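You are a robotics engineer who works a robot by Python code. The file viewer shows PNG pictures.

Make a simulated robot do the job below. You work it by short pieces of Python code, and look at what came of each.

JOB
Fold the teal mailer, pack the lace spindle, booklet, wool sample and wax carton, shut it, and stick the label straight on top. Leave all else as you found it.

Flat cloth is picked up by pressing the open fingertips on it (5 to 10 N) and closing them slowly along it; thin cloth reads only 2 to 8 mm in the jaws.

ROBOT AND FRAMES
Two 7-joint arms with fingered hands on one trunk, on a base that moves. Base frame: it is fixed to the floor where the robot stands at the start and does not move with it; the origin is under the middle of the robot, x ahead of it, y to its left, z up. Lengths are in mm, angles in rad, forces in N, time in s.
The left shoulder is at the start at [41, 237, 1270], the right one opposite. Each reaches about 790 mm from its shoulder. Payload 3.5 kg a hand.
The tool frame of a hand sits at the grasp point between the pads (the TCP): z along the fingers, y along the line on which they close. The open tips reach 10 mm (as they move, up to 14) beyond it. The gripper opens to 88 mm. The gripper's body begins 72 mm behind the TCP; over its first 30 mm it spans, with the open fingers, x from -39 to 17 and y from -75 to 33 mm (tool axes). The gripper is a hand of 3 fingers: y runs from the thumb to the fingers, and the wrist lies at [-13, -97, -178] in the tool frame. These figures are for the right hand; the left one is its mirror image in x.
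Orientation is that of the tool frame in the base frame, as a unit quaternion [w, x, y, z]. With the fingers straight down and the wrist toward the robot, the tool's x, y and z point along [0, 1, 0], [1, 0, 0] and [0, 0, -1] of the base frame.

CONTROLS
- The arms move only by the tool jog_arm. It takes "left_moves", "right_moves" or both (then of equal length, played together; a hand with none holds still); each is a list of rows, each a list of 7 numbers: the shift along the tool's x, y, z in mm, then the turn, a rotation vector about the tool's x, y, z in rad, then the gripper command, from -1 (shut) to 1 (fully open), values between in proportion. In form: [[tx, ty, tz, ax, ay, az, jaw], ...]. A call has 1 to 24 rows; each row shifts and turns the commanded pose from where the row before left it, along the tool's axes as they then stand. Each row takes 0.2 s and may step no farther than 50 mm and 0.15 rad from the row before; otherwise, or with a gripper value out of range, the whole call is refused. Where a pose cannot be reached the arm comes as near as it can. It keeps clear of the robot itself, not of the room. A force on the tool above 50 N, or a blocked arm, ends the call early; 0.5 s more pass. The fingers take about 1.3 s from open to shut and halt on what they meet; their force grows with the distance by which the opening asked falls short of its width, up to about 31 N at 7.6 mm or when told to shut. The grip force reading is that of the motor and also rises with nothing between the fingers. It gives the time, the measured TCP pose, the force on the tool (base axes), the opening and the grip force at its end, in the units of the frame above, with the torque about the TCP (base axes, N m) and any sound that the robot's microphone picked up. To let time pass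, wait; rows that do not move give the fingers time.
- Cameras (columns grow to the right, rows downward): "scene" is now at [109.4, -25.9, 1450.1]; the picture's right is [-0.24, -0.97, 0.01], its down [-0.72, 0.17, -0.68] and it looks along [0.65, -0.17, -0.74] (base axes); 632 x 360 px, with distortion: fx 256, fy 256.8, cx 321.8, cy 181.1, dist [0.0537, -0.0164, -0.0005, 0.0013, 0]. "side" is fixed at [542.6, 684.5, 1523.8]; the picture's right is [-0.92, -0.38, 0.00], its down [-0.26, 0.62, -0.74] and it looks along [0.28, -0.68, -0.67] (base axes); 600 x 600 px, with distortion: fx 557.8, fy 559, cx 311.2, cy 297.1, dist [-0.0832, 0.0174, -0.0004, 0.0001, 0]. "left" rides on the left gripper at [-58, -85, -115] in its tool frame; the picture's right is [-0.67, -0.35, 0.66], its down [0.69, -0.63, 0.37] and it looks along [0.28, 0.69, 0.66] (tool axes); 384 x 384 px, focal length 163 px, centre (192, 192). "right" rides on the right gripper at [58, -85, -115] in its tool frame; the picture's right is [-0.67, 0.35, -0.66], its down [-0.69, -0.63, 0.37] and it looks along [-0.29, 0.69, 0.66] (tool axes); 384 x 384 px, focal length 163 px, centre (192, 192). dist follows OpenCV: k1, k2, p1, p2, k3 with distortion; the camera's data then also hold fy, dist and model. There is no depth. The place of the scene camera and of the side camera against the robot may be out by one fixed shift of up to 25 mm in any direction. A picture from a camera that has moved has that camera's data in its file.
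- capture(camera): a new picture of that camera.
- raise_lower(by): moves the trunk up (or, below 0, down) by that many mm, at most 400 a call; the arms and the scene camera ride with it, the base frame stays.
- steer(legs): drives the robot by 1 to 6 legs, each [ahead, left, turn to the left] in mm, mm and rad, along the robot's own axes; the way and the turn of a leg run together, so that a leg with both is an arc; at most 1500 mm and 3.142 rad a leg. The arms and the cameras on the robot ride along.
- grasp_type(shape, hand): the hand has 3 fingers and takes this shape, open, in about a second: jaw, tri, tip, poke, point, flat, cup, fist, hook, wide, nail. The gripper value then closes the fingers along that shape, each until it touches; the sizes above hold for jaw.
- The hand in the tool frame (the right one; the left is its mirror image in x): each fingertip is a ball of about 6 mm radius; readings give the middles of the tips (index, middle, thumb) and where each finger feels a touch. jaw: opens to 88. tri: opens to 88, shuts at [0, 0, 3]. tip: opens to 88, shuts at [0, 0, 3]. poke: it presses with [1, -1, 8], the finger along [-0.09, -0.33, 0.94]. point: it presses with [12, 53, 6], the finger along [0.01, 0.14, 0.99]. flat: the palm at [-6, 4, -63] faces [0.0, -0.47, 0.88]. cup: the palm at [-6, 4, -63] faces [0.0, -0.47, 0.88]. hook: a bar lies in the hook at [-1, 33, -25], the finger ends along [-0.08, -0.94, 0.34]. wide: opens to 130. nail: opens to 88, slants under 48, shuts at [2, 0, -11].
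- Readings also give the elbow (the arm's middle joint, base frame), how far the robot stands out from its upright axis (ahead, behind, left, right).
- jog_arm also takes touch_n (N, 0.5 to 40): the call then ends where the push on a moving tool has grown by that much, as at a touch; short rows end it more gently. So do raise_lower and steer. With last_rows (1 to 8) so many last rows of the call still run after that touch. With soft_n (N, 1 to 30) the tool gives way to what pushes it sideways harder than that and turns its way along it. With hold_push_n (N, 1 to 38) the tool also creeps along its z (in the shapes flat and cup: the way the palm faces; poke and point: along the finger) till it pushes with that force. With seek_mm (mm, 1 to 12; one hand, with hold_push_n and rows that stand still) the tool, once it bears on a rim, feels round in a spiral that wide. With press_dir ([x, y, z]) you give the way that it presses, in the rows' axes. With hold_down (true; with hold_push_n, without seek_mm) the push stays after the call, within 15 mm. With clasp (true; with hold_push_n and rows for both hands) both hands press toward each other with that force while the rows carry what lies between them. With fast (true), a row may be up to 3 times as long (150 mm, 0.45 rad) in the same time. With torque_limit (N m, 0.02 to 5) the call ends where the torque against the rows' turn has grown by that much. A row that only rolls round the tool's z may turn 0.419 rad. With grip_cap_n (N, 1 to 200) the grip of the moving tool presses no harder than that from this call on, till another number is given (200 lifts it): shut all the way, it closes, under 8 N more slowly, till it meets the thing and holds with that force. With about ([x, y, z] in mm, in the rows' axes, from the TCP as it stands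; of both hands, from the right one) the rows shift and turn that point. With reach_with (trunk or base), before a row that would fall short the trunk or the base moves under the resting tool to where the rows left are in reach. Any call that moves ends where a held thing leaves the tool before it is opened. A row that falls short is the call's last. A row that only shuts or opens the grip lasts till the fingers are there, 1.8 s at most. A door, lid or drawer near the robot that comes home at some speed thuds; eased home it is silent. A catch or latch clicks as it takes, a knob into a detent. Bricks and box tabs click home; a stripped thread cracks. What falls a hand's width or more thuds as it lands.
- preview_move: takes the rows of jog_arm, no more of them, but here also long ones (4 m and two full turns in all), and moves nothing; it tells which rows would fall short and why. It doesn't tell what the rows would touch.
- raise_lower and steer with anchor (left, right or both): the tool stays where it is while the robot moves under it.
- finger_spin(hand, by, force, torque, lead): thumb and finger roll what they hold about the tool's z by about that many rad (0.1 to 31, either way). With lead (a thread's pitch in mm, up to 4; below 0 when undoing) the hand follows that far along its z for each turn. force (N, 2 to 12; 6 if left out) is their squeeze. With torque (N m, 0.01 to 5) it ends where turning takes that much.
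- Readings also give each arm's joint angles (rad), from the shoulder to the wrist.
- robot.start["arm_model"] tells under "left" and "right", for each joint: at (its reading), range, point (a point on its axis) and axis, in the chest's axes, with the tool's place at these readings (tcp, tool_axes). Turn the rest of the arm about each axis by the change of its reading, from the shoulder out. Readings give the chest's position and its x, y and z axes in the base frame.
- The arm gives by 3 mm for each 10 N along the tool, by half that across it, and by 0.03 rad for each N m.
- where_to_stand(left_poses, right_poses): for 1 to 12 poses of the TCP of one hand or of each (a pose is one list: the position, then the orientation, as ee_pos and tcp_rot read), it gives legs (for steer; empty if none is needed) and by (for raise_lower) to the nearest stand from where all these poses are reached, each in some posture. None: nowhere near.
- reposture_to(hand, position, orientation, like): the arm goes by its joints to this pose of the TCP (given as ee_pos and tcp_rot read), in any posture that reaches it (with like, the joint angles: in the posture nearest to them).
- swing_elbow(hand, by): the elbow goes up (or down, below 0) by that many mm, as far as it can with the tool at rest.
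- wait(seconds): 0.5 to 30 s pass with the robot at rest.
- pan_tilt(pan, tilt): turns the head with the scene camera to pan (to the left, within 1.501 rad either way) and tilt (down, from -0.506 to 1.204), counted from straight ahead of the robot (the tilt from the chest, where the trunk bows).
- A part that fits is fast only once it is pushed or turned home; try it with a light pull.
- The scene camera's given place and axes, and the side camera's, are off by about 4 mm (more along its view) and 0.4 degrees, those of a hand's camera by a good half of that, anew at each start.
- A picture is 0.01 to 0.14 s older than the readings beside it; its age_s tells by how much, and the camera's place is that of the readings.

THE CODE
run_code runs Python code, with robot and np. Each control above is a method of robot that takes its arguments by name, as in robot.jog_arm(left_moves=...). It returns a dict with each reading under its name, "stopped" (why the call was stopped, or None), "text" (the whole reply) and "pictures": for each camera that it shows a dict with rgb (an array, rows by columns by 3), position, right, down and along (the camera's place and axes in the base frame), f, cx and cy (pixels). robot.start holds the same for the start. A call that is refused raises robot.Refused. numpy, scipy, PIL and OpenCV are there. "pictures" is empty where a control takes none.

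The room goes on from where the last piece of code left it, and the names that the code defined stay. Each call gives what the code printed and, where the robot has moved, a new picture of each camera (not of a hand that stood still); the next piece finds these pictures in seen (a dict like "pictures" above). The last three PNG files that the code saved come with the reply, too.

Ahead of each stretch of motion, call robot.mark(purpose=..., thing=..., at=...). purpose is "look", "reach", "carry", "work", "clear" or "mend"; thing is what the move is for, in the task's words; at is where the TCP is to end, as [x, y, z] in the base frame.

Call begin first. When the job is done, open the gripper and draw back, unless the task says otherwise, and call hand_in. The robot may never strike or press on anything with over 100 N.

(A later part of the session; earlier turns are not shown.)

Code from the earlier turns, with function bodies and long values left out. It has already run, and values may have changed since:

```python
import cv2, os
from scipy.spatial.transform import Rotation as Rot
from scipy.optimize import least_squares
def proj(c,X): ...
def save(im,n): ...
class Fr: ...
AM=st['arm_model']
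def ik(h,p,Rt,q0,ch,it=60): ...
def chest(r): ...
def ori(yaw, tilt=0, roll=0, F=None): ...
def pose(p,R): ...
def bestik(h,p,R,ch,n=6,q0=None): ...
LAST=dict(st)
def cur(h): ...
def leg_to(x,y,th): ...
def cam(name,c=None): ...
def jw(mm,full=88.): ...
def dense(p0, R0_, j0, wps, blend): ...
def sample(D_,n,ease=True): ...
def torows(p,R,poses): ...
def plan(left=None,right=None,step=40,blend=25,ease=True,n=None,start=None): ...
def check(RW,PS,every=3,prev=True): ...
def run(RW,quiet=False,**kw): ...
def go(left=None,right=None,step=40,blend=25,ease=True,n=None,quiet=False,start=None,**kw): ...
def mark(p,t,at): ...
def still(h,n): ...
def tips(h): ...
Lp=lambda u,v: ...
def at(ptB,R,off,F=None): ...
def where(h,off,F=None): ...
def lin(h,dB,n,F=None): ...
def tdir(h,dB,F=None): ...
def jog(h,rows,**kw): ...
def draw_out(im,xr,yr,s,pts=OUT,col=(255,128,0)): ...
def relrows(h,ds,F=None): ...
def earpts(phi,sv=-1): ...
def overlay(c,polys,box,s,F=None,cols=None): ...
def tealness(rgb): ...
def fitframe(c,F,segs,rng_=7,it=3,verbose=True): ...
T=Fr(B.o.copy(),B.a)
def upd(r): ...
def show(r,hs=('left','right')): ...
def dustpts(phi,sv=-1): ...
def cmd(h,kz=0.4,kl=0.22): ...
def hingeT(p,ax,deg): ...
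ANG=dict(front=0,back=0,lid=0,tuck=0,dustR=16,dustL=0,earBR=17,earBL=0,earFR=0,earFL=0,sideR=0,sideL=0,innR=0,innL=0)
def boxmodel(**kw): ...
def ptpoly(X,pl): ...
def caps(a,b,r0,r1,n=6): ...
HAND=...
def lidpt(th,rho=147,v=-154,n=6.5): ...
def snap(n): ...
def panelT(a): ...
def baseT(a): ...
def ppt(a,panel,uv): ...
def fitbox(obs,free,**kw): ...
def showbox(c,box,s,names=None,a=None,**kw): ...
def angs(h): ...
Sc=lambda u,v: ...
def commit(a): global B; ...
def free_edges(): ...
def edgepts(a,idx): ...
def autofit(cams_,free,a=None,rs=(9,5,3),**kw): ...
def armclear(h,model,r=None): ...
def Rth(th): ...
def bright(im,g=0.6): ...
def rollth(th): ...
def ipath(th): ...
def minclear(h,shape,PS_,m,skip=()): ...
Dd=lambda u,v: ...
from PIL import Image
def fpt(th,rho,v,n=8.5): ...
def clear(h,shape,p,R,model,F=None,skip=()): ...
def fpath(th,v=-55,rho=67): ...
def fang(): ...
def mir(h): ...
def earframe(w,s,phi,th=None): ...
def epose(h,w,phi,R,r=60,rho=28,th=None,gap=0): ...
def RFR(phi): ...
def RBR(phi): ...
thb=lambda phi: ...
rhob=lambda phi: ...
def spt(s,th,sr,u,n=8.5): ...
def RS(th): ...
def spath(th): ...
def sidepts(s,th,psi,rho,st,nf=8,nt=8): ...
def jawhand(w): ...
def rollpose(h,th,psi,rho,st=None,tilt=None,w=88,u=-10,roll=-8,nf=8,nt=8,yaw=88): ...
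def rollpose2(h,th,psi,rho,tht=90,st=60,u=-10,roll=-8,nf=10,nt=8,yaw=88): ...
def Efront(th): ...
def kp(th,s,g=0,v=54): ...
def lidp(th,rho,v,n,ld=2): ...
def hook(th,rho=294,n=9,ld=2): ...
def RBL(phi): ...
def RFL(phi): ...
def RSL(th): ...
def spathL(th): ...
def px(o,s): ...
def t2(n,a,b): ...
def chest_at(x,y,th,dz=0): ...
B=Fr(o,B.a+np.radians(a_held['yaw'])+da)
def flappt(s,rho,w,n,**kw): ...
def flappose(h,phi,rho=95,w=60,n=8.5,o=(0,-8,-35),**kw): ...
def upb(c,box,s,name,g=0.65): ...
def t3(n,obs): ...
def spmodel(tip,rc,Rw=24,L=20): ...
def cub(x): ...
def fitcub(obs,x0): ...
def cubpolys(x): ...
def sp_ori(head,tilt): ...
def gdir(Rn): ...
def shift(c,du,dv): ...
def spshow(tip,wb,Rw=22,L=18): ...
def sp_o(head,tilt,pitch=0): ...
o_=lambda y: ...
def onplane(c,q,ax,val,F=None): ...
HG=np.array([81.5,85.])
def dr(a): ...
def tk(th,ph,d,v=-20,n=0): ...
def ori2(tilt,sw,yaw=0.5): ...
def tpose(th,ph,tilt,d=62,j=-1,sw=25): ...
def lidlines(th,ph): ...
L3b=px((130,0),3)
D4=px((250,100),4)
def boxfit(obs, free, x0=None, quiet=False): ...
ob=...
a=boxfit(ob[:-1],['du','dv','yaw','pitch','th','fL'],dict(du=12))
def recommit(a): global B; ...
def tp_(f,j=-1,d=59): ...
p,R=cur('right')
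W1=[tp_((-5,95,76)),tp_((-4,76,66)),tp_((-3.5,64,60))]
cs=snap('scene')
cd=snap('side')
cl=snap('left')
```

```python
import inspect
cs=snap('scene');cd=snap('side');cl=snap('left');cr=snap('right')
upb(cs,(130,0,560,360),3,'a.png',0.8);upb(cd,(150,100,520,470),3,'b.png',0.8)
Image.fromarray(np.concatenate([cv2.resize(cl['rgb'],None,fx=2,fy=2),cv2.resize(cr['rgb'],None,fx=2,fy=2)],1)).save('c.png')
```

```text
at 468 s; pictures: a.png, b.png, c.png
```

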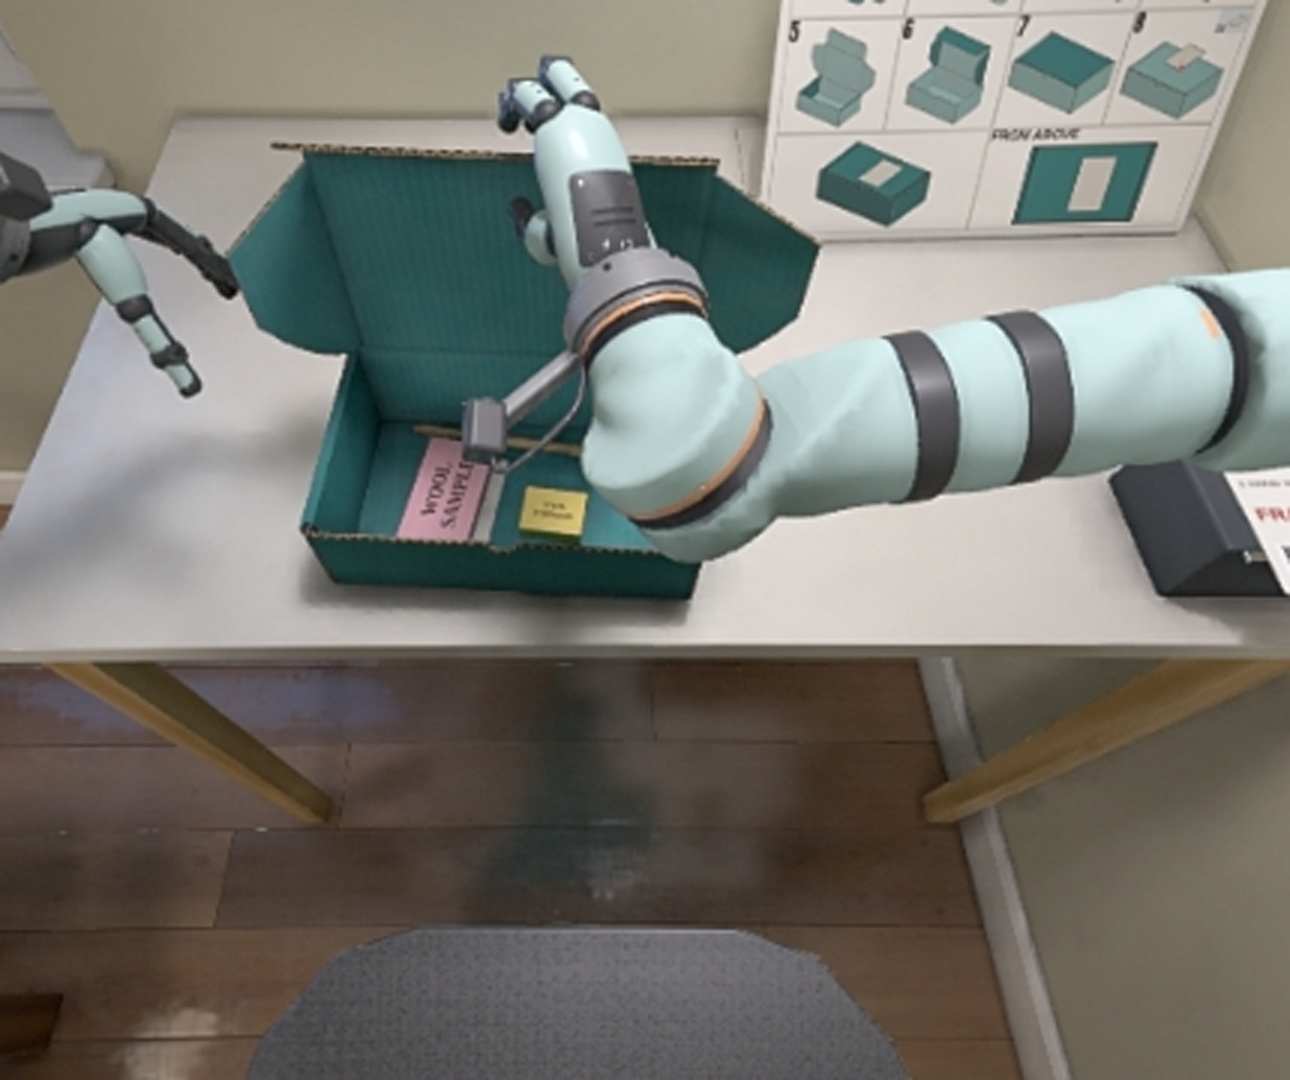

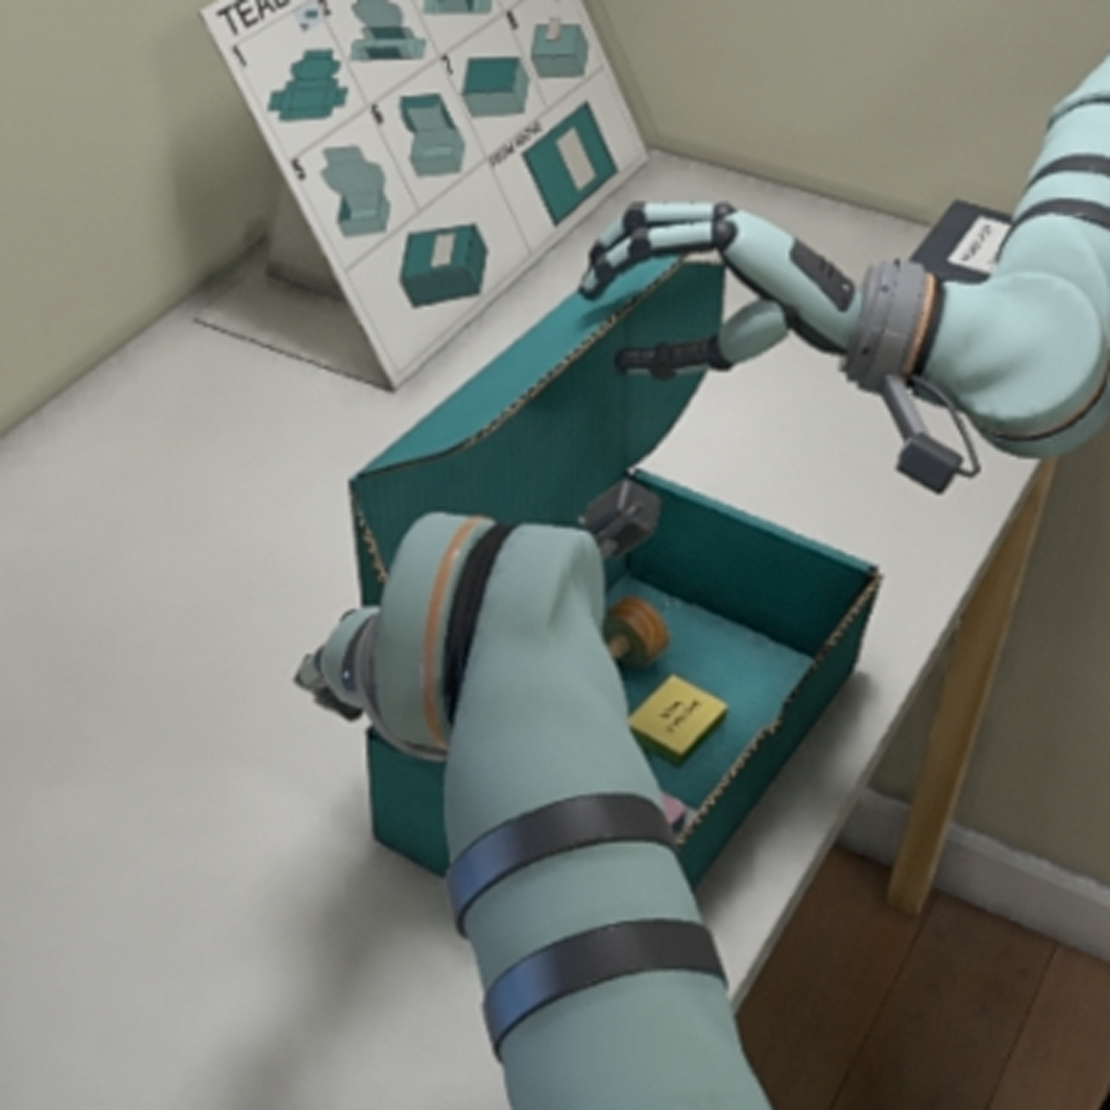

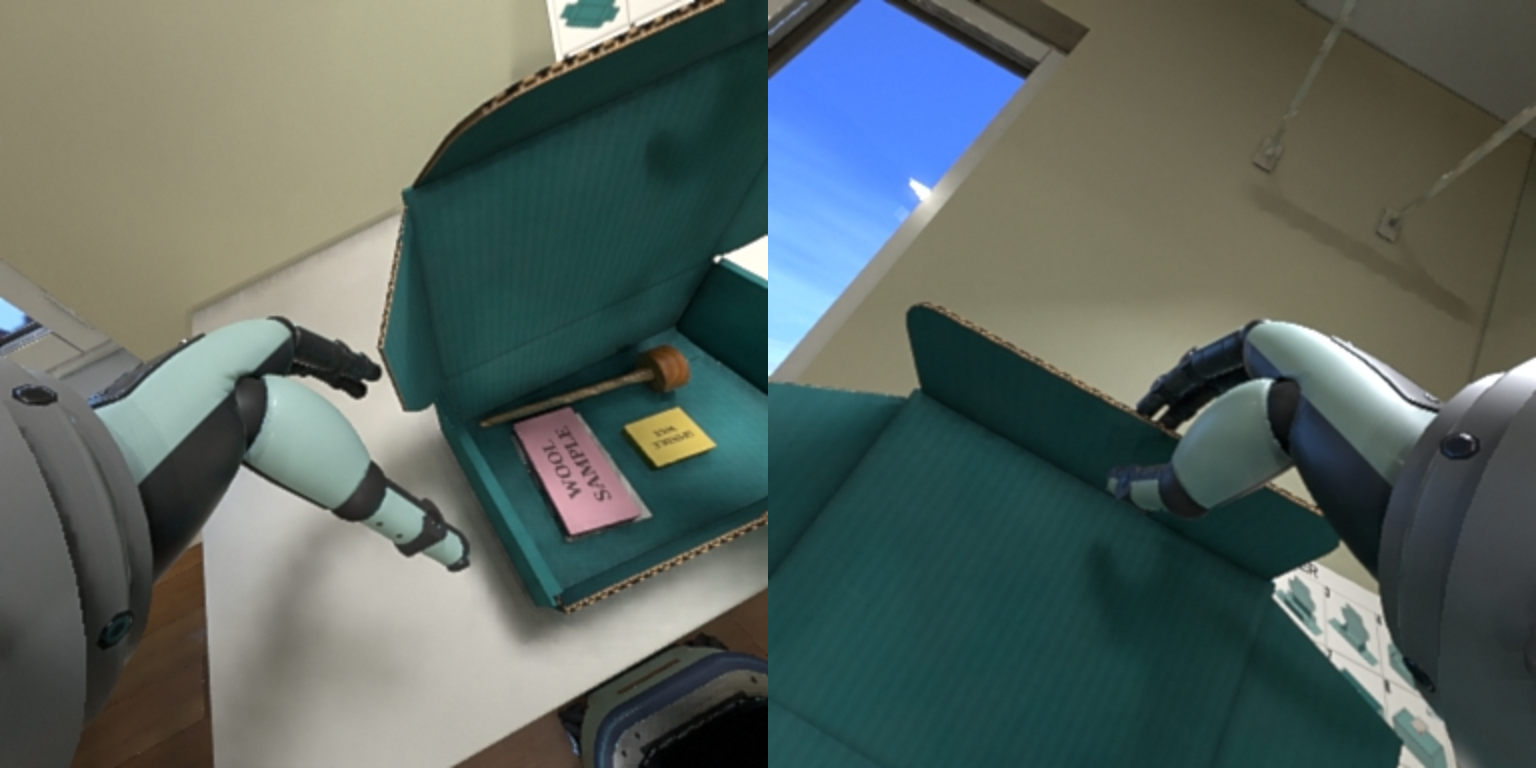

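```python
ANG['tuck']=61
def fp(s,th,f,rho,w,n=0):
    fr=np.radians(f);q=HG+rho*dr(th)+(w*np.sin(fr)-n*np.cos(fr))*dr(th+90)
    return np.array([q[0],s*(126.5+w*np.cos(fr)+n*np.sin(fr)),q[1]])
FE=[(1,0),(3,13.5),(10,30.5),(30,51),(68,74.5),(126,74.5),(152,0),(1,0)]
def model2(th,ph,fL,fR):
    m=boxmodel();m={k:v for k,v in m.items() if k in('front','back','sideR','sideL','innR','innL')}
    m['lid']=np.array([[81.5,-126.5,85],tk(th,ph,0,v=-126.5),tk(th,ph,0,v=126.5),[81.5,126.5,85],[81.5,-126.5,85]])
    m['tuck']=np.array([tk(th,ph,d,v=v) for d,v in [(0,-122),(59,-122),(72,-116),(77,-103),(77,103),(72,116),(59,122),(0,122),(0,-122)]])
    m['dustL']=np.array([fp(1,th,fL,r,w) for r,w in FE]);m['dustR']=np.array([fp(-1,th,fR,r,w) for r,w in FE])
    return m
def show2(c,box,s,m,name=None,g=0.75):
    c2=dict(c);c2['rgb']=(255*(c['rgb']/255.)**g).astype(np.uint8)
    im=overlay(c2,list(m.values()),box,s,cols=[(255,128,0)]*20)
    if name: Image.fromarray(im).save(name)
    return im
m=model2(-4,61,54,23)
show2(cs,(190,10,430,220),5,m,'a.png');show2(cd,(230,160,470,430),4,m,'b.png');show2(cl,(150,0,384,320),3,m,'c.png')
for k,v in HAND['jaw'].items(): print(k,[(np.round(a).tolist(),round(float(b),1)) for a,b in v])
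print(LAST['right_fingertips'],LAST['left_fingertips'],tips('left'),tips('right'),angs('left'),angs('right'))
print(np.round(np.array(AM['right']['range'])*57.3),np.round(np.array(LAST['right_joint angles'])*57.3),np.round(np.array(LAST['left_joint angles'])*57.3))
```

```text
palm [([-4.0, 18.0, -70.0], 16.0), ([-5.0, 7.0, -75.0], 17.6), ([-6.0, -3.0, -80.0], 19.2), ([-8.0, -14.0, -85.0], 20.8), ([-9.0, -24.0, -90.0], 22.4), ([-10.0, -35.0, -95.0], 24.0)]
wrist [([-12.0, -55.0, -115.0], 38.0), ([-12.0, -63.0, -128.0], 40.4), ([-12.0, -72.0, -140.0], 42.8), ([-13.0, -80.0, -153.0], 45.2), ([-13.0, -89.0, -165.0], 47.6), ([-13.0, -97.0, -178.0], 50.0)]
cam [([25.0, -72.0, -125.0], 10.0), ([37.0, -79.0, -123.0], 14.0), ([50.0, -85.0, -122.0], 18.0), ([62.0, -92.0, -120.0], 22.0)]
index [([5.0, 49.0, 2.0], 6.5), ([6.0, 50.0, -8.0], 7.0), ([6.0, 51.0, -18.0], 7.5), ([7.0, 52.0, -28.0], 8.0), ([7.0, 52.0, -28.0], 8.0), ([7.0, 41.0, -42.0], 8.3), ([8.0, 29.0, -56.0], 8.7), ([8.0, 18.0, -70.0], 9.0)]
middle [([-9.0, 50.0, 3.0], 6.5), ([-10.0, 51.0, -7.0], 7.0), ([-11.0, 53.0, -16.0], 7.5), ([-12.0, 54.0, -26.0], 8.0), ([-12.0, 54.0, -26.0], 8.0), ([-12.0, 44.0, -39.0], 8.3), ([-13.0, 34.0, -53.0], 8.7), ([-13.0, 24.0, -66.0], 9.0)]
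thumb [([0.0, -50.0, 1.0], 6.5), ([0.0, -46.0, -13.0], 8.4), ([0.0, -41.0, -27.0], 10.3), ([0.0, -37.0, -40.0], 12.2), ([0.0, -32.0, -54.0], 14.1), ([0.0, -28.0, -68.0], 16.0)]
[[4.3, 21.2, 2.8], [-10.4, 20.4, 2.7], [0.2, -20.8, 2.5]] [[-4.4, 50.1, 2.2], [10.0, 49.9, 3.9], [0.3, -50.3, 0.6]] [[ 51.2 176.6 177. ]
 [ 49.4 188.6 169.1]
 [-48.6 176.2 188.7]] [[ 48.6 -12.1 292.1]
 [ 53.6 -25.5 288.3]
 [ 28.7 -16.4 255.1]] [  6.6 -26.3  -7.9] [22.6 12.1 61.9]
[[ -66.  170.]
 [ -23.  147.]
 [-147.  147.]
 [   2.  144.]
 [-164.  164.]
 [-164.  164.]
 [-172.  172.]] [ 80.  39. -81. 119.   4. -96. 140.] [ 45.  70. -29. 111.  95. -76.  77.]
at 468 s; pictures: a.png, b.png, c.png
```

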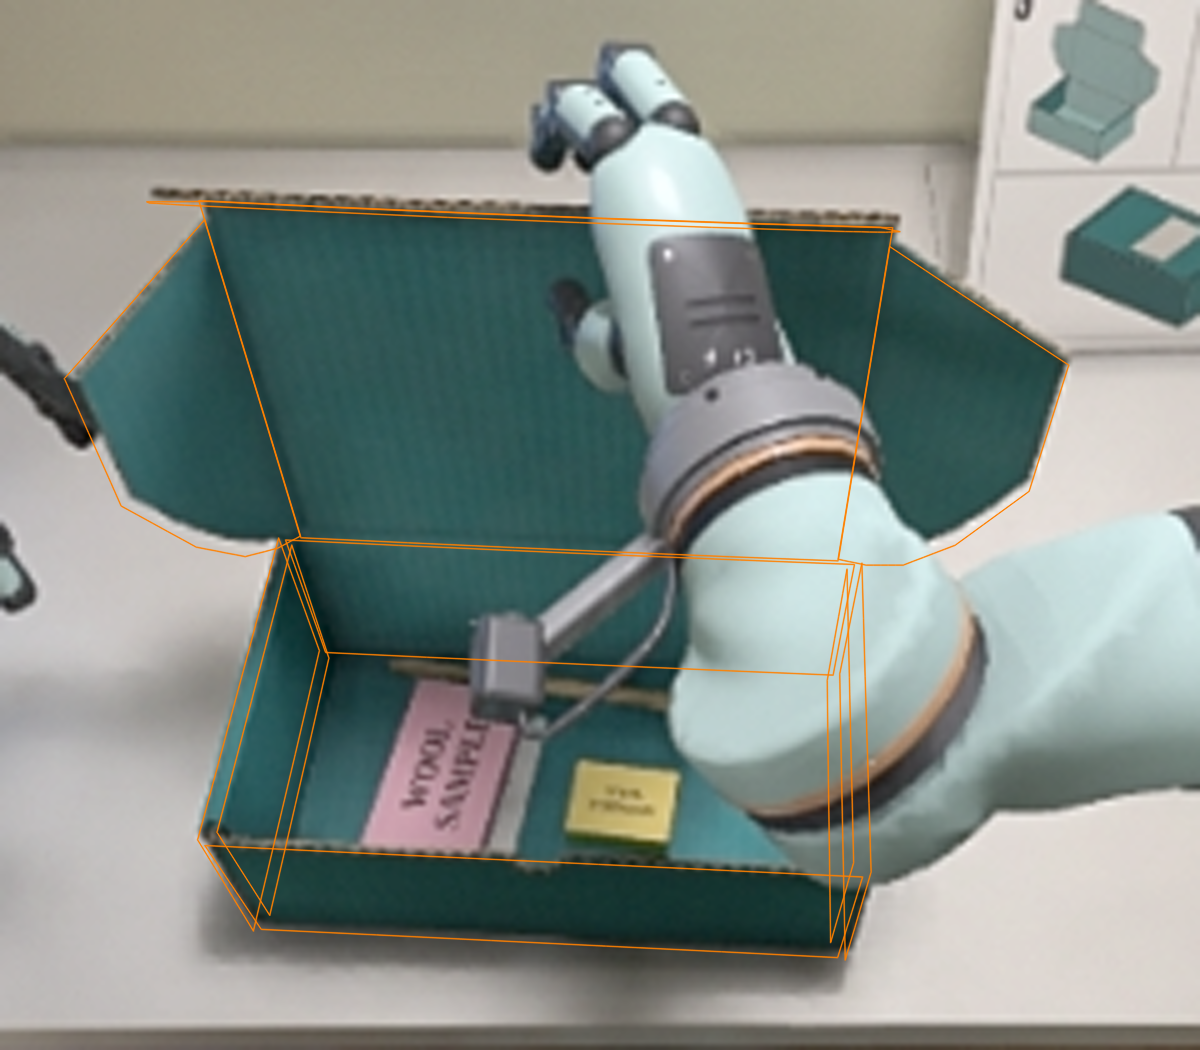

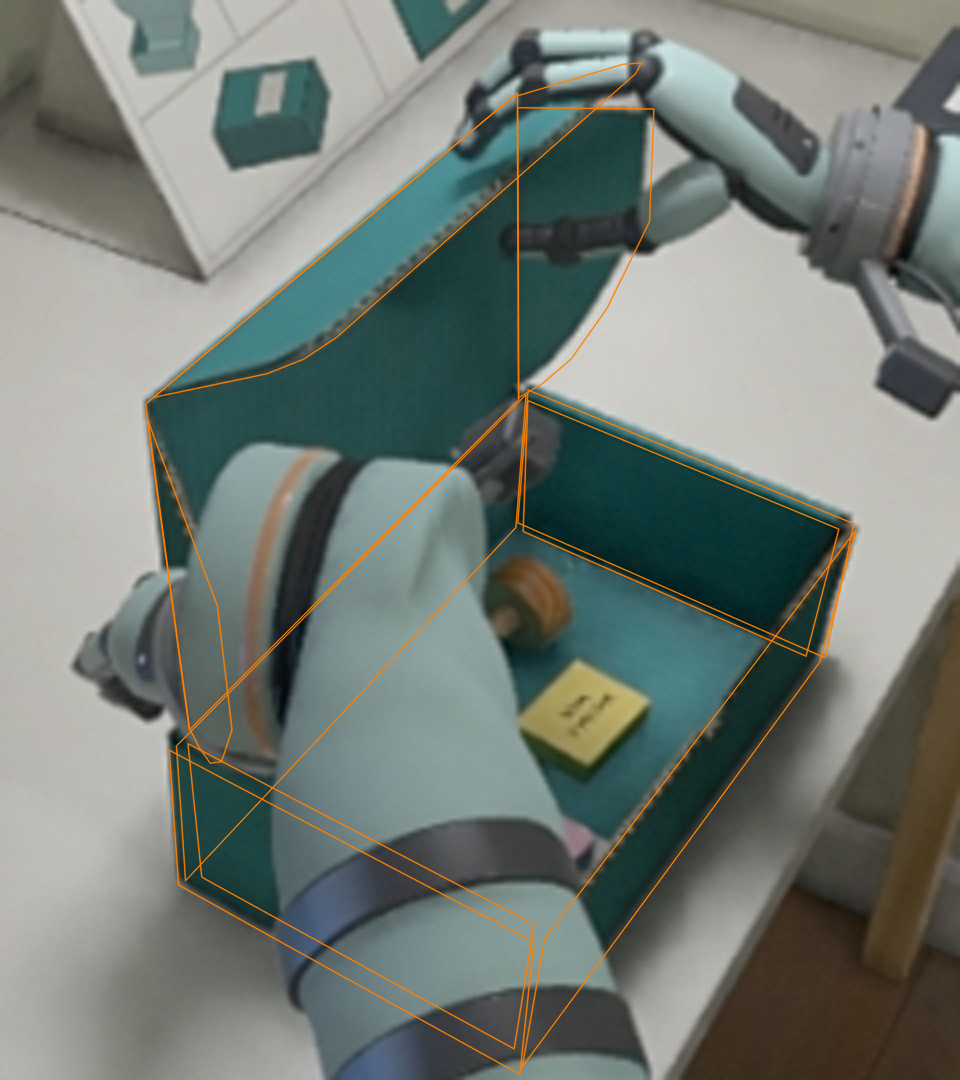

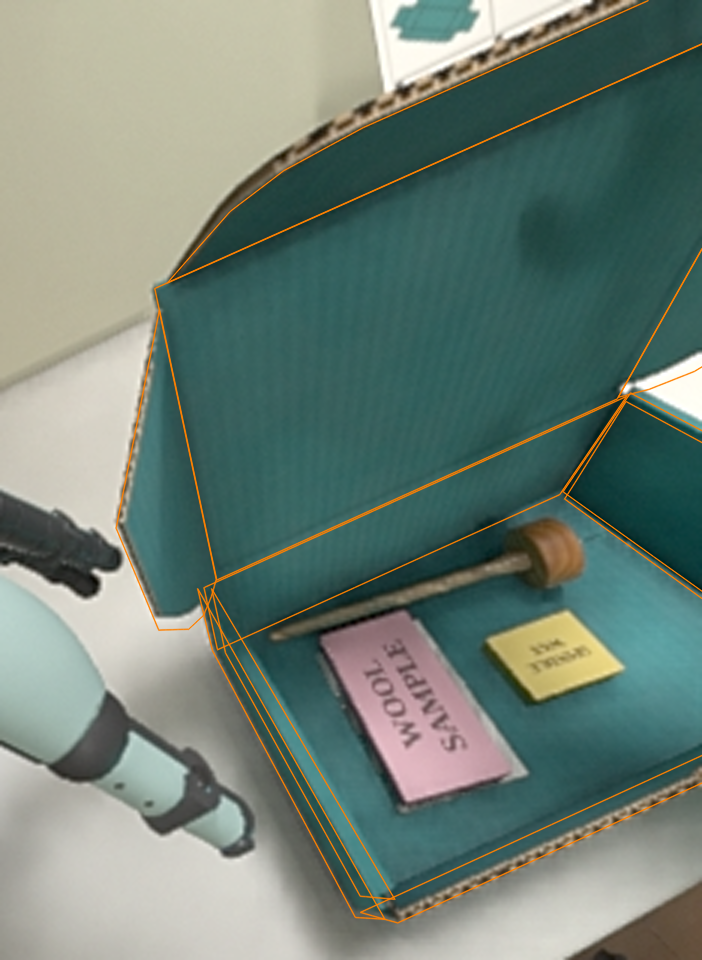

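```python
def densehand(Hd,parts):
    X=[];Rr=[]
    for k in parts:
        sp=Hd[k]
        for (a,ra),(b,rb) in zip(sp[:-1],sp[1:]):
            for t_ in np.linspace(0,1,6): X.append(a+(b-a)*t_);Rr.append(ra+(rb-ra)*t_)
    return np.array(X),np.array(Rr)
H6=jawhand(6);X6,R6=densehand(H6,['index','thumb'])
TI6=np.array([4.5,9.3,2.8])
def rodpose(f,th=-4,tilt=70,sw=8,ov=21,rho=111,gap=0):
    R=ori2(tilt,sw,0);m=np.array([fp(-1,th,f,r,w) for r,w in FE])
    e=fp(-1,th,f,rho,74.5)-ov*np.array([dr(th+90)[0],0,dr(th+90)[1]])
    for v in np.arange(-240,-100,0.1):
        p=at([e[0],v,e[2]],R,TI6)
        if v>e[1]-30 and (ptpoly(B.l(p+X6@R.T),m)-R6-1.3).min()<=0: break
    return at([e[0],v-gap,e[2]],R,TI6),R,jw(6)
def lpose(f,th=-4,rho=111,w=53,n=7.5,o=(4,-5,-15)):
    R=ori(*o);return at(fp(1,th,f,rho,w,n),R,[-4.4,50.1,2.2]),R,1.0
pairs=[(23,56,8),(30,66,8),(37,75,9),(46,84,11),(60,86,14),(75,88,18),(86,93,21),(96,97,23)]
WR=[rodpose(a,sw=s_) for a,b,s_ in pairs];WL=[lpose(b) for a,b,s_ in pairs]
ch=chest(LAST);qR=np.array(LAST['right_joint angles']);qL=np.array(LAST['left_joint angles'])
for (a,b,s_),wr,wl in zip(pairs,WR,WL):
    m=model2(-4,61,b,a);qR,e1,_,pR=ik('right',wr[0],wr[1],qR,ch);qL,e2,_,pL=ik('left',wl[0],wl[1],qL,ch)
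    print(a,b,'R',B.l(wr[0]),round(e1,1),np.round(qR*57.3),clear('right',H6,wr[0],wr[1],m));print('     L',B.l(wl[0]),round(e2,1),np.round(qL*57.3),clear('left','jaw',wl[0],wl[1],m))
ths=[-4,4,12,20,28,36,44,52]
DR=[rodpose(96,th,tilt=70-(th+4)*0.3,sw=23) for th in ths];DL=[lpose(97,th,o=(4,-5,-15-(th+4)*0.08)) for th in ths]
for th,wr,wl in zip(ths,DR,DL):
    m=model2(th,61,97,96);qR,e1,_,pR=ik('right',wr[0],wr[1],qR,ch);qL,e2,_,pL=ik('left',wl[0],wl[1],qL,ch)
    print(th,'R',B.l(wr[0]),round(e1,1),np.round(qR*57.3),B.l(pR[3]),clear('right',H6,wr[0],wr[1],m));print('     L',B.l(wl[0]),round(e2,1),np.round(qL*57.3),clear('left','jaw',wl[0],wl[1],m))
```

```text
23 56 R [  76.  -206.9  188.3] 0.1 [  66.   57.  -90.  114.  -18. -100.  152.] {'palm': '36 dustR', 'wrist': '75 dustR', 'cam': '44 sideR', 'index': '0 dustR', 'middle': '17 dustR', 'thumb': '5 dustR'}
     L [ -0.4 164.8 203.7] 0.1 [ 56.  69. -36. 115.  93. -88.  85.] {'palm': '40 dustL', 'wrist': '84 tuck', 'cam': '102 tuck', 'index': '-1 dustL', 'middle': '10 dustL', 'thumb': '57 dustL'}
30 66 R [  67.8 -202.8  188.9] 0.2 [  65.   57.  -90.  115.  -18. -101.  152.] {'palm': '36 dustR', 'wrist': '75 dustR', 'cam': '43 sideR', 'index': '0 dustR', 'middle': '17 dustR', 'thumb': '5 dustR'}
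     L [ -6.  157.4 204.1] 0.1 [ 56.  69. -36. 117.  92. -89.  88.] {'palm': '41 dustL', 'wrist': '83 tuck', 'cam': '106 tuck', 'index': '-1 dustL', 'middle': '11 dustL', 'thumb': '57 dustL'}
37 75 R [  60.3 -197.5  189.4] 0.1 [  65.   57.  -90.  117.  -18. -102.  152.] {'palm': '36 dustR', 'wrist': '75 dustR', 'cam': '44 sideR', 'index': '0 dustR', 'middle': '17 dustR', 'thumb': '5 dustR'}
     L [ -9.9 149.9 204.4] 0.1 [ 57.  68. -37. 118.  92. -89.  90.] {'palm': '43 tuck', 'wrist': '81 tuck', 'cam': '108 tuck', 'index': '-1 dustL', 'middle': '12 dustL', 'thumb': '57 dustL'}
46 84 R [  51.8 -189.1  189.9] 0.2 [  65.   57.  -90.  118.  -19. -102.  152.] {'palm': '36 dustR', 'wrist': '75 dustR', 'cam': '46 sideR', 'index': '0 dustR', 'middle': '17 dustR', 'thumb': '4 dustR'}
     L [-12.6 142.  204.5] 0.1 [ 58.  67. -38. 119.  92. -90.  92.] {'palm': '37 tuck', 'wrist': '79 tuck', 'cam': '109 tuck', 'index': '-1 dustL', 'middle': '12 dustL', 'thumb': '58 dustL'}
60 86 R [  41.1 -173.3  190.6] 0.0 [  65.   56.  -91.  119.  -21. -101.  152.] {'palm': '36 dustR', 'wrist': '75 dustR', 'cam': '50 front', 'index': '0 dustR', 'middle': '17 dustR', 'thumb': '4 dustR'}
     L [-13.  140.1 204.6] 0.0 [ 58.  67. -38. 119.  92. -91.  92.] {'palm': '36 tuck', 'wrist': '78 tuck', 'cam': '109 tuck', 'index': '-1 dustL', 'middle': '12 dustL', 'thumb': '59 dustL'}
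75 88 R [  34.  -153.9  191. ] 0.0 [  66.   54.  -92.  119.  -23. -100.  154.] {'palm': '37 dustR', 'wrist': '71 sideR', 'cam': '54 front', 'index': '0 dustR', 'middle': '14 dustR', 'thumb': '3 dustR'}
     L [-13.3 138.3 204.6] 0.0 [ 58.  67. -38. 119.  91. -91.  92.] {'palm': '35 tuck', 'wrist': '77 tuck', 'cam': '109 tuck', 'index': '-1 dustL', 'middle': '12 dustL', 'thumb': '59 dustL'}
86 93 R [  31.9 -143.5  191.1] 0.0 [ 67.  54. -93. 119. -25. -98. 155.] {'palm': '40 dustR', 'wrist': '67 sideR', 'cam': '56 front', 'index': '-0 dustR', 'middle': '13 dustR', 'thumb': '4 dustR'}
     L [-14.  133.7 204.6] 0.0 [ 58.  66. -38. 119.  91. -91.  93.] {'palm': '31 tuck', 'wrist': '76 tuck', 'cam': '109 tuck', 'index': '-1 dustL', 'middle': '12 dustL', 'thumb': '60 dustL'}
96 97 R [  32.3 -133.9  191. ] 0.1 [ 67.  53. -93. 118. -26. -96. 156.] {'palm': '43 dustR', 'wrist': '63 sideR', 'cam': '56 front', 'index': '-0 dustR', 'middle': '12 dustR', 'thumb': '5 dustR'}
     L [-14.2 129.9 204.7] 0.0 [ 59.  66. -39. 119.  91. -92.  94.] {'palm': '29 tuck', 'wrist': '74 tuck', 'cam': '108 tuck', 'index': '-1 dustL', 'middle': '12 dustL', 'thumb': '59 tuck'}
-4 R [  32.3 -133.9  191. ] 0.1 [ 67.  53. -93. 118. -26. -96. 156.] [-178.  -471.   281.7] {'palm': '43 dustR', 'wrist': '63 sideR', 'cam': '56 front', 'index': '-0 dustR', 'middle': '12 dustR', 'thumb': '5 dustR'}
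     L [-14.2 129.9 204.7] 0.0 [ 59.  66. -39. 119.  91. -92.  94.] {'palm': '29 tuck', 'wrist': '74 tuck', 'cam': '108 tuck', 'index': '-1 dustL', 'middle': '12 dustL', 'thumb': '59 tuck'}
4 R [  16.5 -133.9  183.7] 0.0 [ 66.  53. -93. 121. -24. -97. 155.] [-182.  -474.5  277.1] {'palm': '43 dustR', 'wrist': '65 sideR', 'cam': '66 front', 'index': '-0 dustR', 'middle': '12 dustR', 'thumb': '5 dustR'}
     L [-29.6 130.  197.1] 0.0 [ 56.  68. -38. 123.  90. -90.  96.] {'palm': '23 tuck', 'wrist': '66 tuck', 'cam': '99 tuck', 'index': '-1 dustL', 'middle': '12 dustL', 'thumb': '49 tuck'}
12 R [   1.8 -133.9  174.4] 0.0 [ 64.  53. -93. 123. -23. -99. 154.] [-186.  -476.9  271.2] {'palm': '43 dustR', 'wrist': '64 sideR', 'cam': '75 front', 'index': '-0 dustR', 'middle': '12 dustR', 'thumb': '5 dustR'}
     L [-43.9 130.1 187.5] 0.0 [ 53.  69. -38. 126.  88. -89.  97.] {'palm': '19 tuck', 'wrist': '59 tuck', 'cam': '92 tuck', 'index': '-1 dustL', 'middle': '12 dustL', 'thumb': '40 tuck'}
20 R [ -11.3 -133.9  163.3] 0.0 [  63.   53.  -94.  125.  -22. -100.  153.] [-189.9 -478.4  264.3] {'palm': '44 dustR', 'wrist': '64 sideR', 'cam': '83 front', 'index': '-0 dustR', 'middle': '12 dustR', 'thumb': '6 dustR'}
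     L [-56.8 130.1 176. ] 0.0 [ 50.  70. -37. 129.  86. -87.  97.] {'palm': '16 tuck', 'wrist': '54 tuck', 'cam': '87 tuck', 'index': '-1 dustL', 'middle': '12 dustL', 'thumb': '32 tuck'}
28 R [ -22.8 -133.9  150.4] 0.0 [  61.   53.  -94.  126.  -21. -100.  153.] [-193.8 -479.   256.9] {'palm': '37 tuck', 'wrist': '64 sideR', 'cam': '90 front', 'index': '-0 dustR', 'middle': '12 dustR', 'thumb': '6 dustR'}
     L [-67.9 130.2 162.8] 0.0 [ 47.  71. -37. 131.  83. -85.  98.] {'palm': '17 tuck', 'wrist': '51 tuck', 'cam': '84 tuck', 'index': '-1 dustL', 'middle': '12 dustL', 'thumb': '26 tuck'}
36 R [ -32.3 -133.9  136.1] 0.0 [  60.   52.  -95.  127.  -20. -101.  153.] [-197.4 -479.   249.4] {'palm': '31 tuck', 'wrist': '63 sideR', 'cam': '96 front', 'index': '-0 dustR', 'middle': '12 dustR', 'thumb': '6 dustR'}
     L [-77.1 130.2 148.2] 0.0 [ 43.  71. -37. 132.  79. -83.  98.] {'palm': '18 tuck', 'wrist': '51 tuck', 'cam': '85 tuck', 'index': '-1 dustL', 'middle': '13 dustL', 'thumb': '22 tuck'}
44 R [ -39.7 -134.   120.8] 0.0 [  58.   51.  -95.  126.  -20. -101.  154.] [-200.7 -478.6  242.4] {'palm': '28 tuck', 'wrist': '62 sideR', 'cam': '94 tuck', 'index': '-0 dustR', 'middle': '12 dustR', 'thumb': '6 dustR'}
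     L [-84.1 130.3 132.5] 0.0 [ 40.  70. -37. 133.  76. -81.  97.] {'palm': '19 tuck', 'wrist': '53 tuck', 'cam': '88 tuck', 'index': '-1 dustL', 'middle': '13 dustL', 'thumb': '19 tuck'}
52 R [ -44.9 -134.   104.5] 0.0 [  57.   51.  -96.  126.  -19. -100.  154.] [-203.4 -477.5  236.1] {'palm': '27 tuck', 'wrist': '56 tuck', 'cam': '81 tuck', 'index': '-0 dustR', 'middle': '12 dustR', 'thumb': '6 innR'}
     L [-89.  130.3 115.9] 0.0 [ 37.  70. -37. 133.  72. -78.  96.] {'palm': '20 tuck', 'wrist': '55 tuck', 'cam': '93 tuck', 'index': '-1 dustL', 'middle': '13 dustL', 'thumb': '16 tuck'}
at 468 s; pictures: none, as the robot has not moved
```

```python
kwR=dict(tilt=76,rho=106,ov=20)
WR=[rodpose(a,sw=s_,**kwR) for a,b,s_ in pairs]
pre=rodpose(23,sw=8,gap=7,**kwR)
p0,R0_=cur('right')
wr=[(B.w([10,-55,290]),ori2(61,23,0),jw(30)),(B.w([8,-170,255]),ori2(68,14,0),jw(16)),(B.w([45,-222,196]),ori2(74,9,0),jw(6)),pre]
wl=[lpose(54,n=12.5)]
RW,PS=plan(left=wl,right=wr,step=36,blend=25)
m=model2(-4,60,54,23)
print(len(RW['right']))
for (p,R,j) in PS['right']: print(B.l(p),round((j+1)*44),clear('right',jawhand(min(30,(j+1)*44+4)),p,R,m))
print(minclear('left','jaw',PS['left'],m))
check(RW,PS,3)
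```

```text
10
[ 27.9 -30.4 279.6] 30 {'palm': '43 tuck', 'wrist': '75 tuck', 'cam': '133 tuck', 'index': '6 tuck', 'middle': '7 tuck', 'thumb': '20 tuck'}
[ 13.  -57.6 286.2] 30 {'palm': '60 tuck', 'wrist': '92 tuck', 'cam': '149 tuck', 'index': '11 tuck', 'middle': '7 tuck', 'thumb': '24 tuck'}
[  9.4 -88.8 279.7] 26 {'palm': '62 tuck', 'wrist': '103 tuck', 'cam': '154 tuck', 'index': '7 tuck', 'middle': '2 tuck', 'thumb': '31 tuck'}
[   8.9 -121.1  269.9] 22 {'palm': '70 tuck', 'wrist': '114 tuck', 'cam': '150 front', 'index': '7 tuck', 'middle': '9 tuck', 'thumb': '37 tuck'}
[   8.6 -153.1  259.8] 18 {'palm': '83 tuck', 'wrist': '129 tuck', 'cam': '134 front', 'index': '29 tuck', 'middle': '38 tuck', 'thumb': '53 tuck'}
[  15.3 -179.5  243.6] 14 {'palm': '94 tuck', 'wrist': '129 sideR', 'cam': '111 front', 'index': '52 tuck', 'middle': '49 dustR', 'thumb': '47 dustR'}
[  29.3 -200.   221. ] 10 {'palm': '87 dustR', 'wrist': '113 sideR', 'cam': '80 sideR', 'index': '26 dustR', 'middle': '25 dustR', 'thumb': '26 dustR'}
[  46.  -216.2  199.5] 6 {'palm': '70 dustR', 'wrist': '99 sideR', 'cam': '54 sideR', 'index': '11 dustR', 'middle': '23 dustR', 'thumb': '18 dustR'}
[  64.9 -216.9  187.4] 6 {'palm': '52 dustR', 'wrist': '85 sideR', 'cam': '36 sideR', 'index': '11 dustR', 'middle': '25 dustR', 'thumb': '14 dustR'}
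[  75.5 -214.2  182.9] 6 {'palm': '41 dustR', 'wrist': '75 dustR', 'cam': '29 sideR', 'index': '7 dustR', 'middle': '24 dustR', 'thumb': '12 dustR'}
{'palm': '35 dustL', 'wrist': '85 dustL', 'cam': '100 tuck', 'index': '4 dustL', 'middle': '15 dustL', 'thumb': '52 dustL'}
left 2 tcp [  2.  176.3 189. ] err 0 q [ 48.  69. -31. 112.  94. -79.  79.] elb [-303.2  425.4  297.5] wr [-80.7 253.8 357.5]
left 5 tcp [  2.9 173.3 196.1] err 0 q [ 52.  69. -33. 113.  93. -83.  81.] elb [-293.8  421.8  305. ] wr [-80.9 239.6 368.8]
left 8 tcp [  3.7 170.6 202.6] err 0 q [ 55.  69. -35. 114.  93. -87.  84.] elb [-284.9  417.8  311.8] wr [-81.2 226.4 378.3]
left 9 tcp [  3.8 170.2 203.4] err 0 q [ 55.  68. -35. 114.  93. -88.  84.] elb [-283.8  417.3  312.6] wr [-81.2 224.7 379.5]
right 2 tcp [  9.4 -88.8 279.7] err 0 q [  75.   50.  -81.  131.    2. -104.  140.] elb [-154.1 -444.9  312. ] wr [-179.3 -162.3  266.7]
right 5 tcp [  15.3 -179.5  243.6] err 0 q [  68.   61.  -87.  132.  -13. -105.  146.] elb [-194.7 -502.8  308. ] wr [-178.4 -232.   213.6]
right 8 tcp [  64.9 -216.9  187.4] err 0 q [  63.   57.  -91.  113.  -25. -104.  156.] elb [-197.2 -495.4  279.5] wr [-128.  -255.2  137.8]
right 9 tcp [  75.5 -214.2  182.9] err 0 q [  63.   56.  -91.  110.  -25. -103.  157.] elb [-192.9 -488.2  275.3] wr [-117.3 -251.5  131.1]
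every row is in reach
left fingertips at the last pose, as now bent (base frame): [[809.0, 187.0, 1001.0], [811.0, 200.0, 995.0], [712.0, 208.0, 1009.0]]
right fingertips at the last pose, as now bent (base frame): [[760.0, -186.0, 1006.0], [759.0, -201.0, 1006.0], [749.0, -189.0, 965.0]]
at 468 s; pictures: scene, side
```

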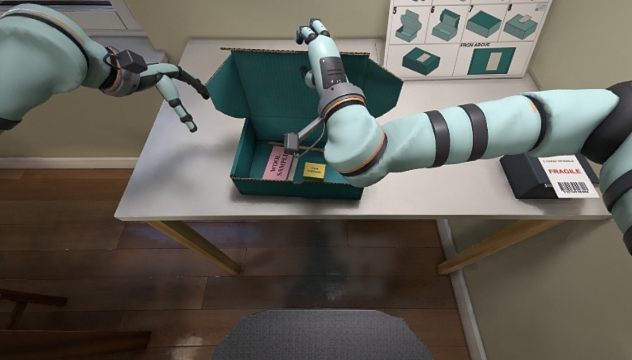

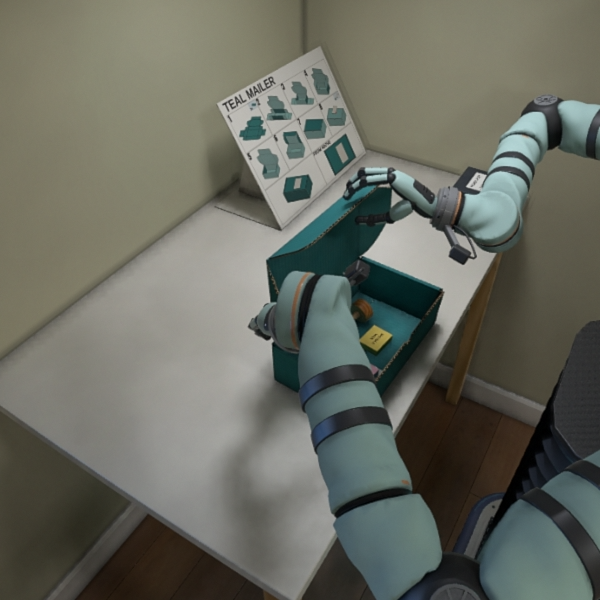

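```python
for (a,b,s_),w_ in zip(pairs,WR): print(a,B.l(w_[0]),clear('right',H6,w_[0],w_[1],model2(-4,61,b,a)))
wr=[(B.w([2,-52,296]),ori2(61,23,0),jw(30)),(B.w([2,-170,257]),ori2(68,14,0),jw(16)),(B.w([42,-224,197]),ori2(74,9,0),jw(6)),pre]
RW,PS=plan(left=wl,right=wr,step=34,blend=25)
print(minclear('right',jawhand(30),PS['right'][:5],m),minclear('right',jawhand(12),PS['right'][5:],m))
mark('reach','dust flaps of the teal mailer',pre[0])
r=run(RW)
print(tips('right'),LAST['right_fingertips'],tips('left'),B.l(pre[0]))
```

```text
23 [  75.5 -207.2  182.9] {'palm': '38 dustR', 'wrist': '71 sideR', 'cam': '25 sideR', 'index': '0 dustR', 'middle': '17 dustR', 'thumb': '5 dustR'}
30 [  67.4 -203.2  183.4] {'palm': '38 dustR', 'wrist': '69 sideR', 'cam': '24 sideR', 'index': '0 dustR', 'middle': '17 dustR', 'thumb': '5 dustR'}
37 [  59.9 -197.8  183.9] {'palm': '38 dustR', 'wrist': '69 sideR', 'cam': '23 sideR', 'index': '-0 dustR', 'middle': '17 dustR', 'thumb': '5 dustR'}
46 [  51.3 -189.4  184.5] {'palm': '38 dustR', 'wrist': '68 sideR', 'cam': '25 sideR', 'index': '-0 dustR', 'middle': '17 dustR', 'thumb': '4 dustR'}
60 [  40.7 -173.8  185.2] {'palm': '38 dustR', 'wrist': '63 sideR', 'cam': '28 front', 'index': '-0 dustR', 'middle': '17 dustR', 'thumb': '4 dustR'}
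75 [  33.6 -154.5  185.7] {'palm': '38 dustR', 'wrist': '56 sideR', 'cam': '33 front', 'index': '-0 dustR', 'middle': '14 dustR', 'thumb': '4 dustR'}
86 [  31.5 -143.5  185.7] {'palm': '41 dustR', 'wrist': '52 sideR', 'cam': '35 front', 'index': '-0 dustR', 'middle': '13 dustR', 'thumb': '4 dustR'}
96 [  31.9 -133.8  185.7] {'palm': '45 dustR', 'wrist': '48 sideR', 'cam': '35 front', 'index': '-0 dustR', 'middle': '12 dustR', 'thumb': '5 dustR'}
{'palm': '44 tuck', 'wrist': '76 tuck', 'cam': '134 tuck', 'index': '7 tuck', 'middle': '8 tuck', 'thumb': '20 tuck'} {'palm': '41 dustR', 'wrist': '75 dustR', 'cam': '29 sideR', 'index': '7 dustR', 'middle': '24 dustR', 'thumb': '12 dustR'}
t 470.5 stopped None
  left B [  3.7 169.5 202.5] F [ 0.2  0.  -0.1] w 87.9 gf 0.0 elb [-285.6  418.4  314.6] q [ 55.  69. -35. 114.  93. -87.  84.]
  right B [  74.5 -214.4  184.5] F [-0.6  0.6 -0.4] w 7.4 gf 0.2 elb [-193.7 -493.1  274.3] q [  63.   56.  -91.  111.  -25. -104.  156.]
[[  79.9 -209.2  192.8]
 [  81.6 -223.2  192.6]
 [  74.  -214.3  174.6]] [[4.7, 9.4, 3.9], [-9.4, 9.6, 3.7], [-0.1, -9.7, 1.9]] [[ 53.6 167.  197. ]
 [ 52.3 180.4 191.6]
 [-46.5 167.4 206.3]] [  75.5 -214.2  182.9]
at 470 s; pictures: scene, right, left, side
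```

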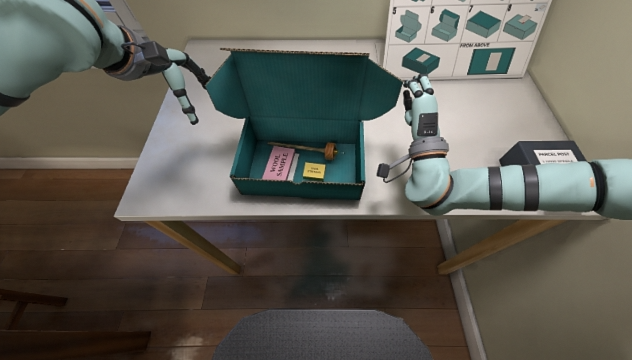

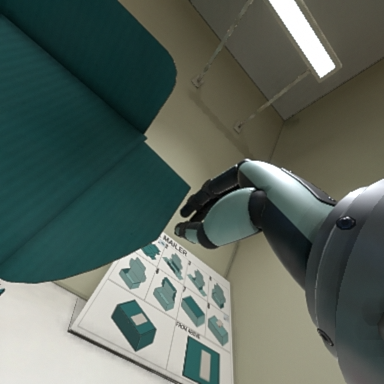

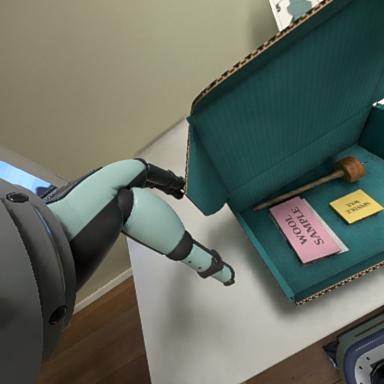

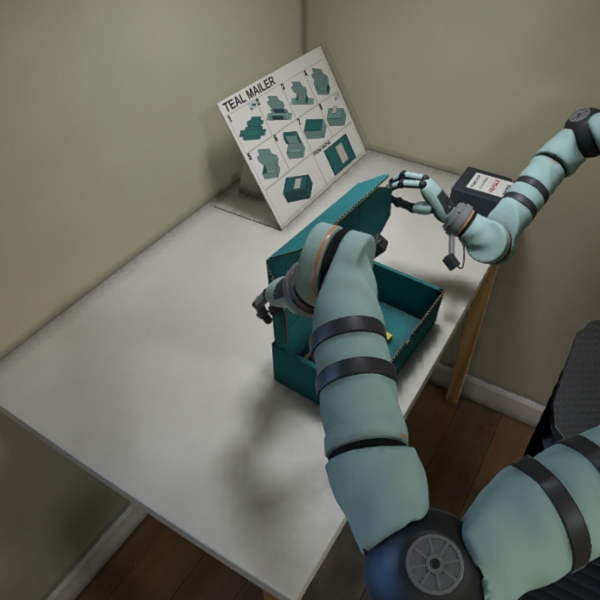

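```python
cs=snap('scene');cd=snap('side');cl=snap('left');cr=shift(snap('right'),1.4,-1.6)
m=model2(-4,60,55,23)
def handlines(h,Hd):
    p,R=cur(h);return {k+h:B.l(p+(np.array([a for a,b in Hd[k]])*mir(h))@R.T) for k in('index','thumb')}
m2=dict(m);m2.update(handlines('right',H6));m2.update(handlines('left',HAND['jaw']))
show2(cs,(170,30,450,210),5,m2,'a.png');show2(cr,(40,60,300,300),4,m2,'b.png');show2(cd,(240,150,460,360),5,m2,'c.png')
```

```text
at 470 s; pictures: a.png, b.png, c.png
```

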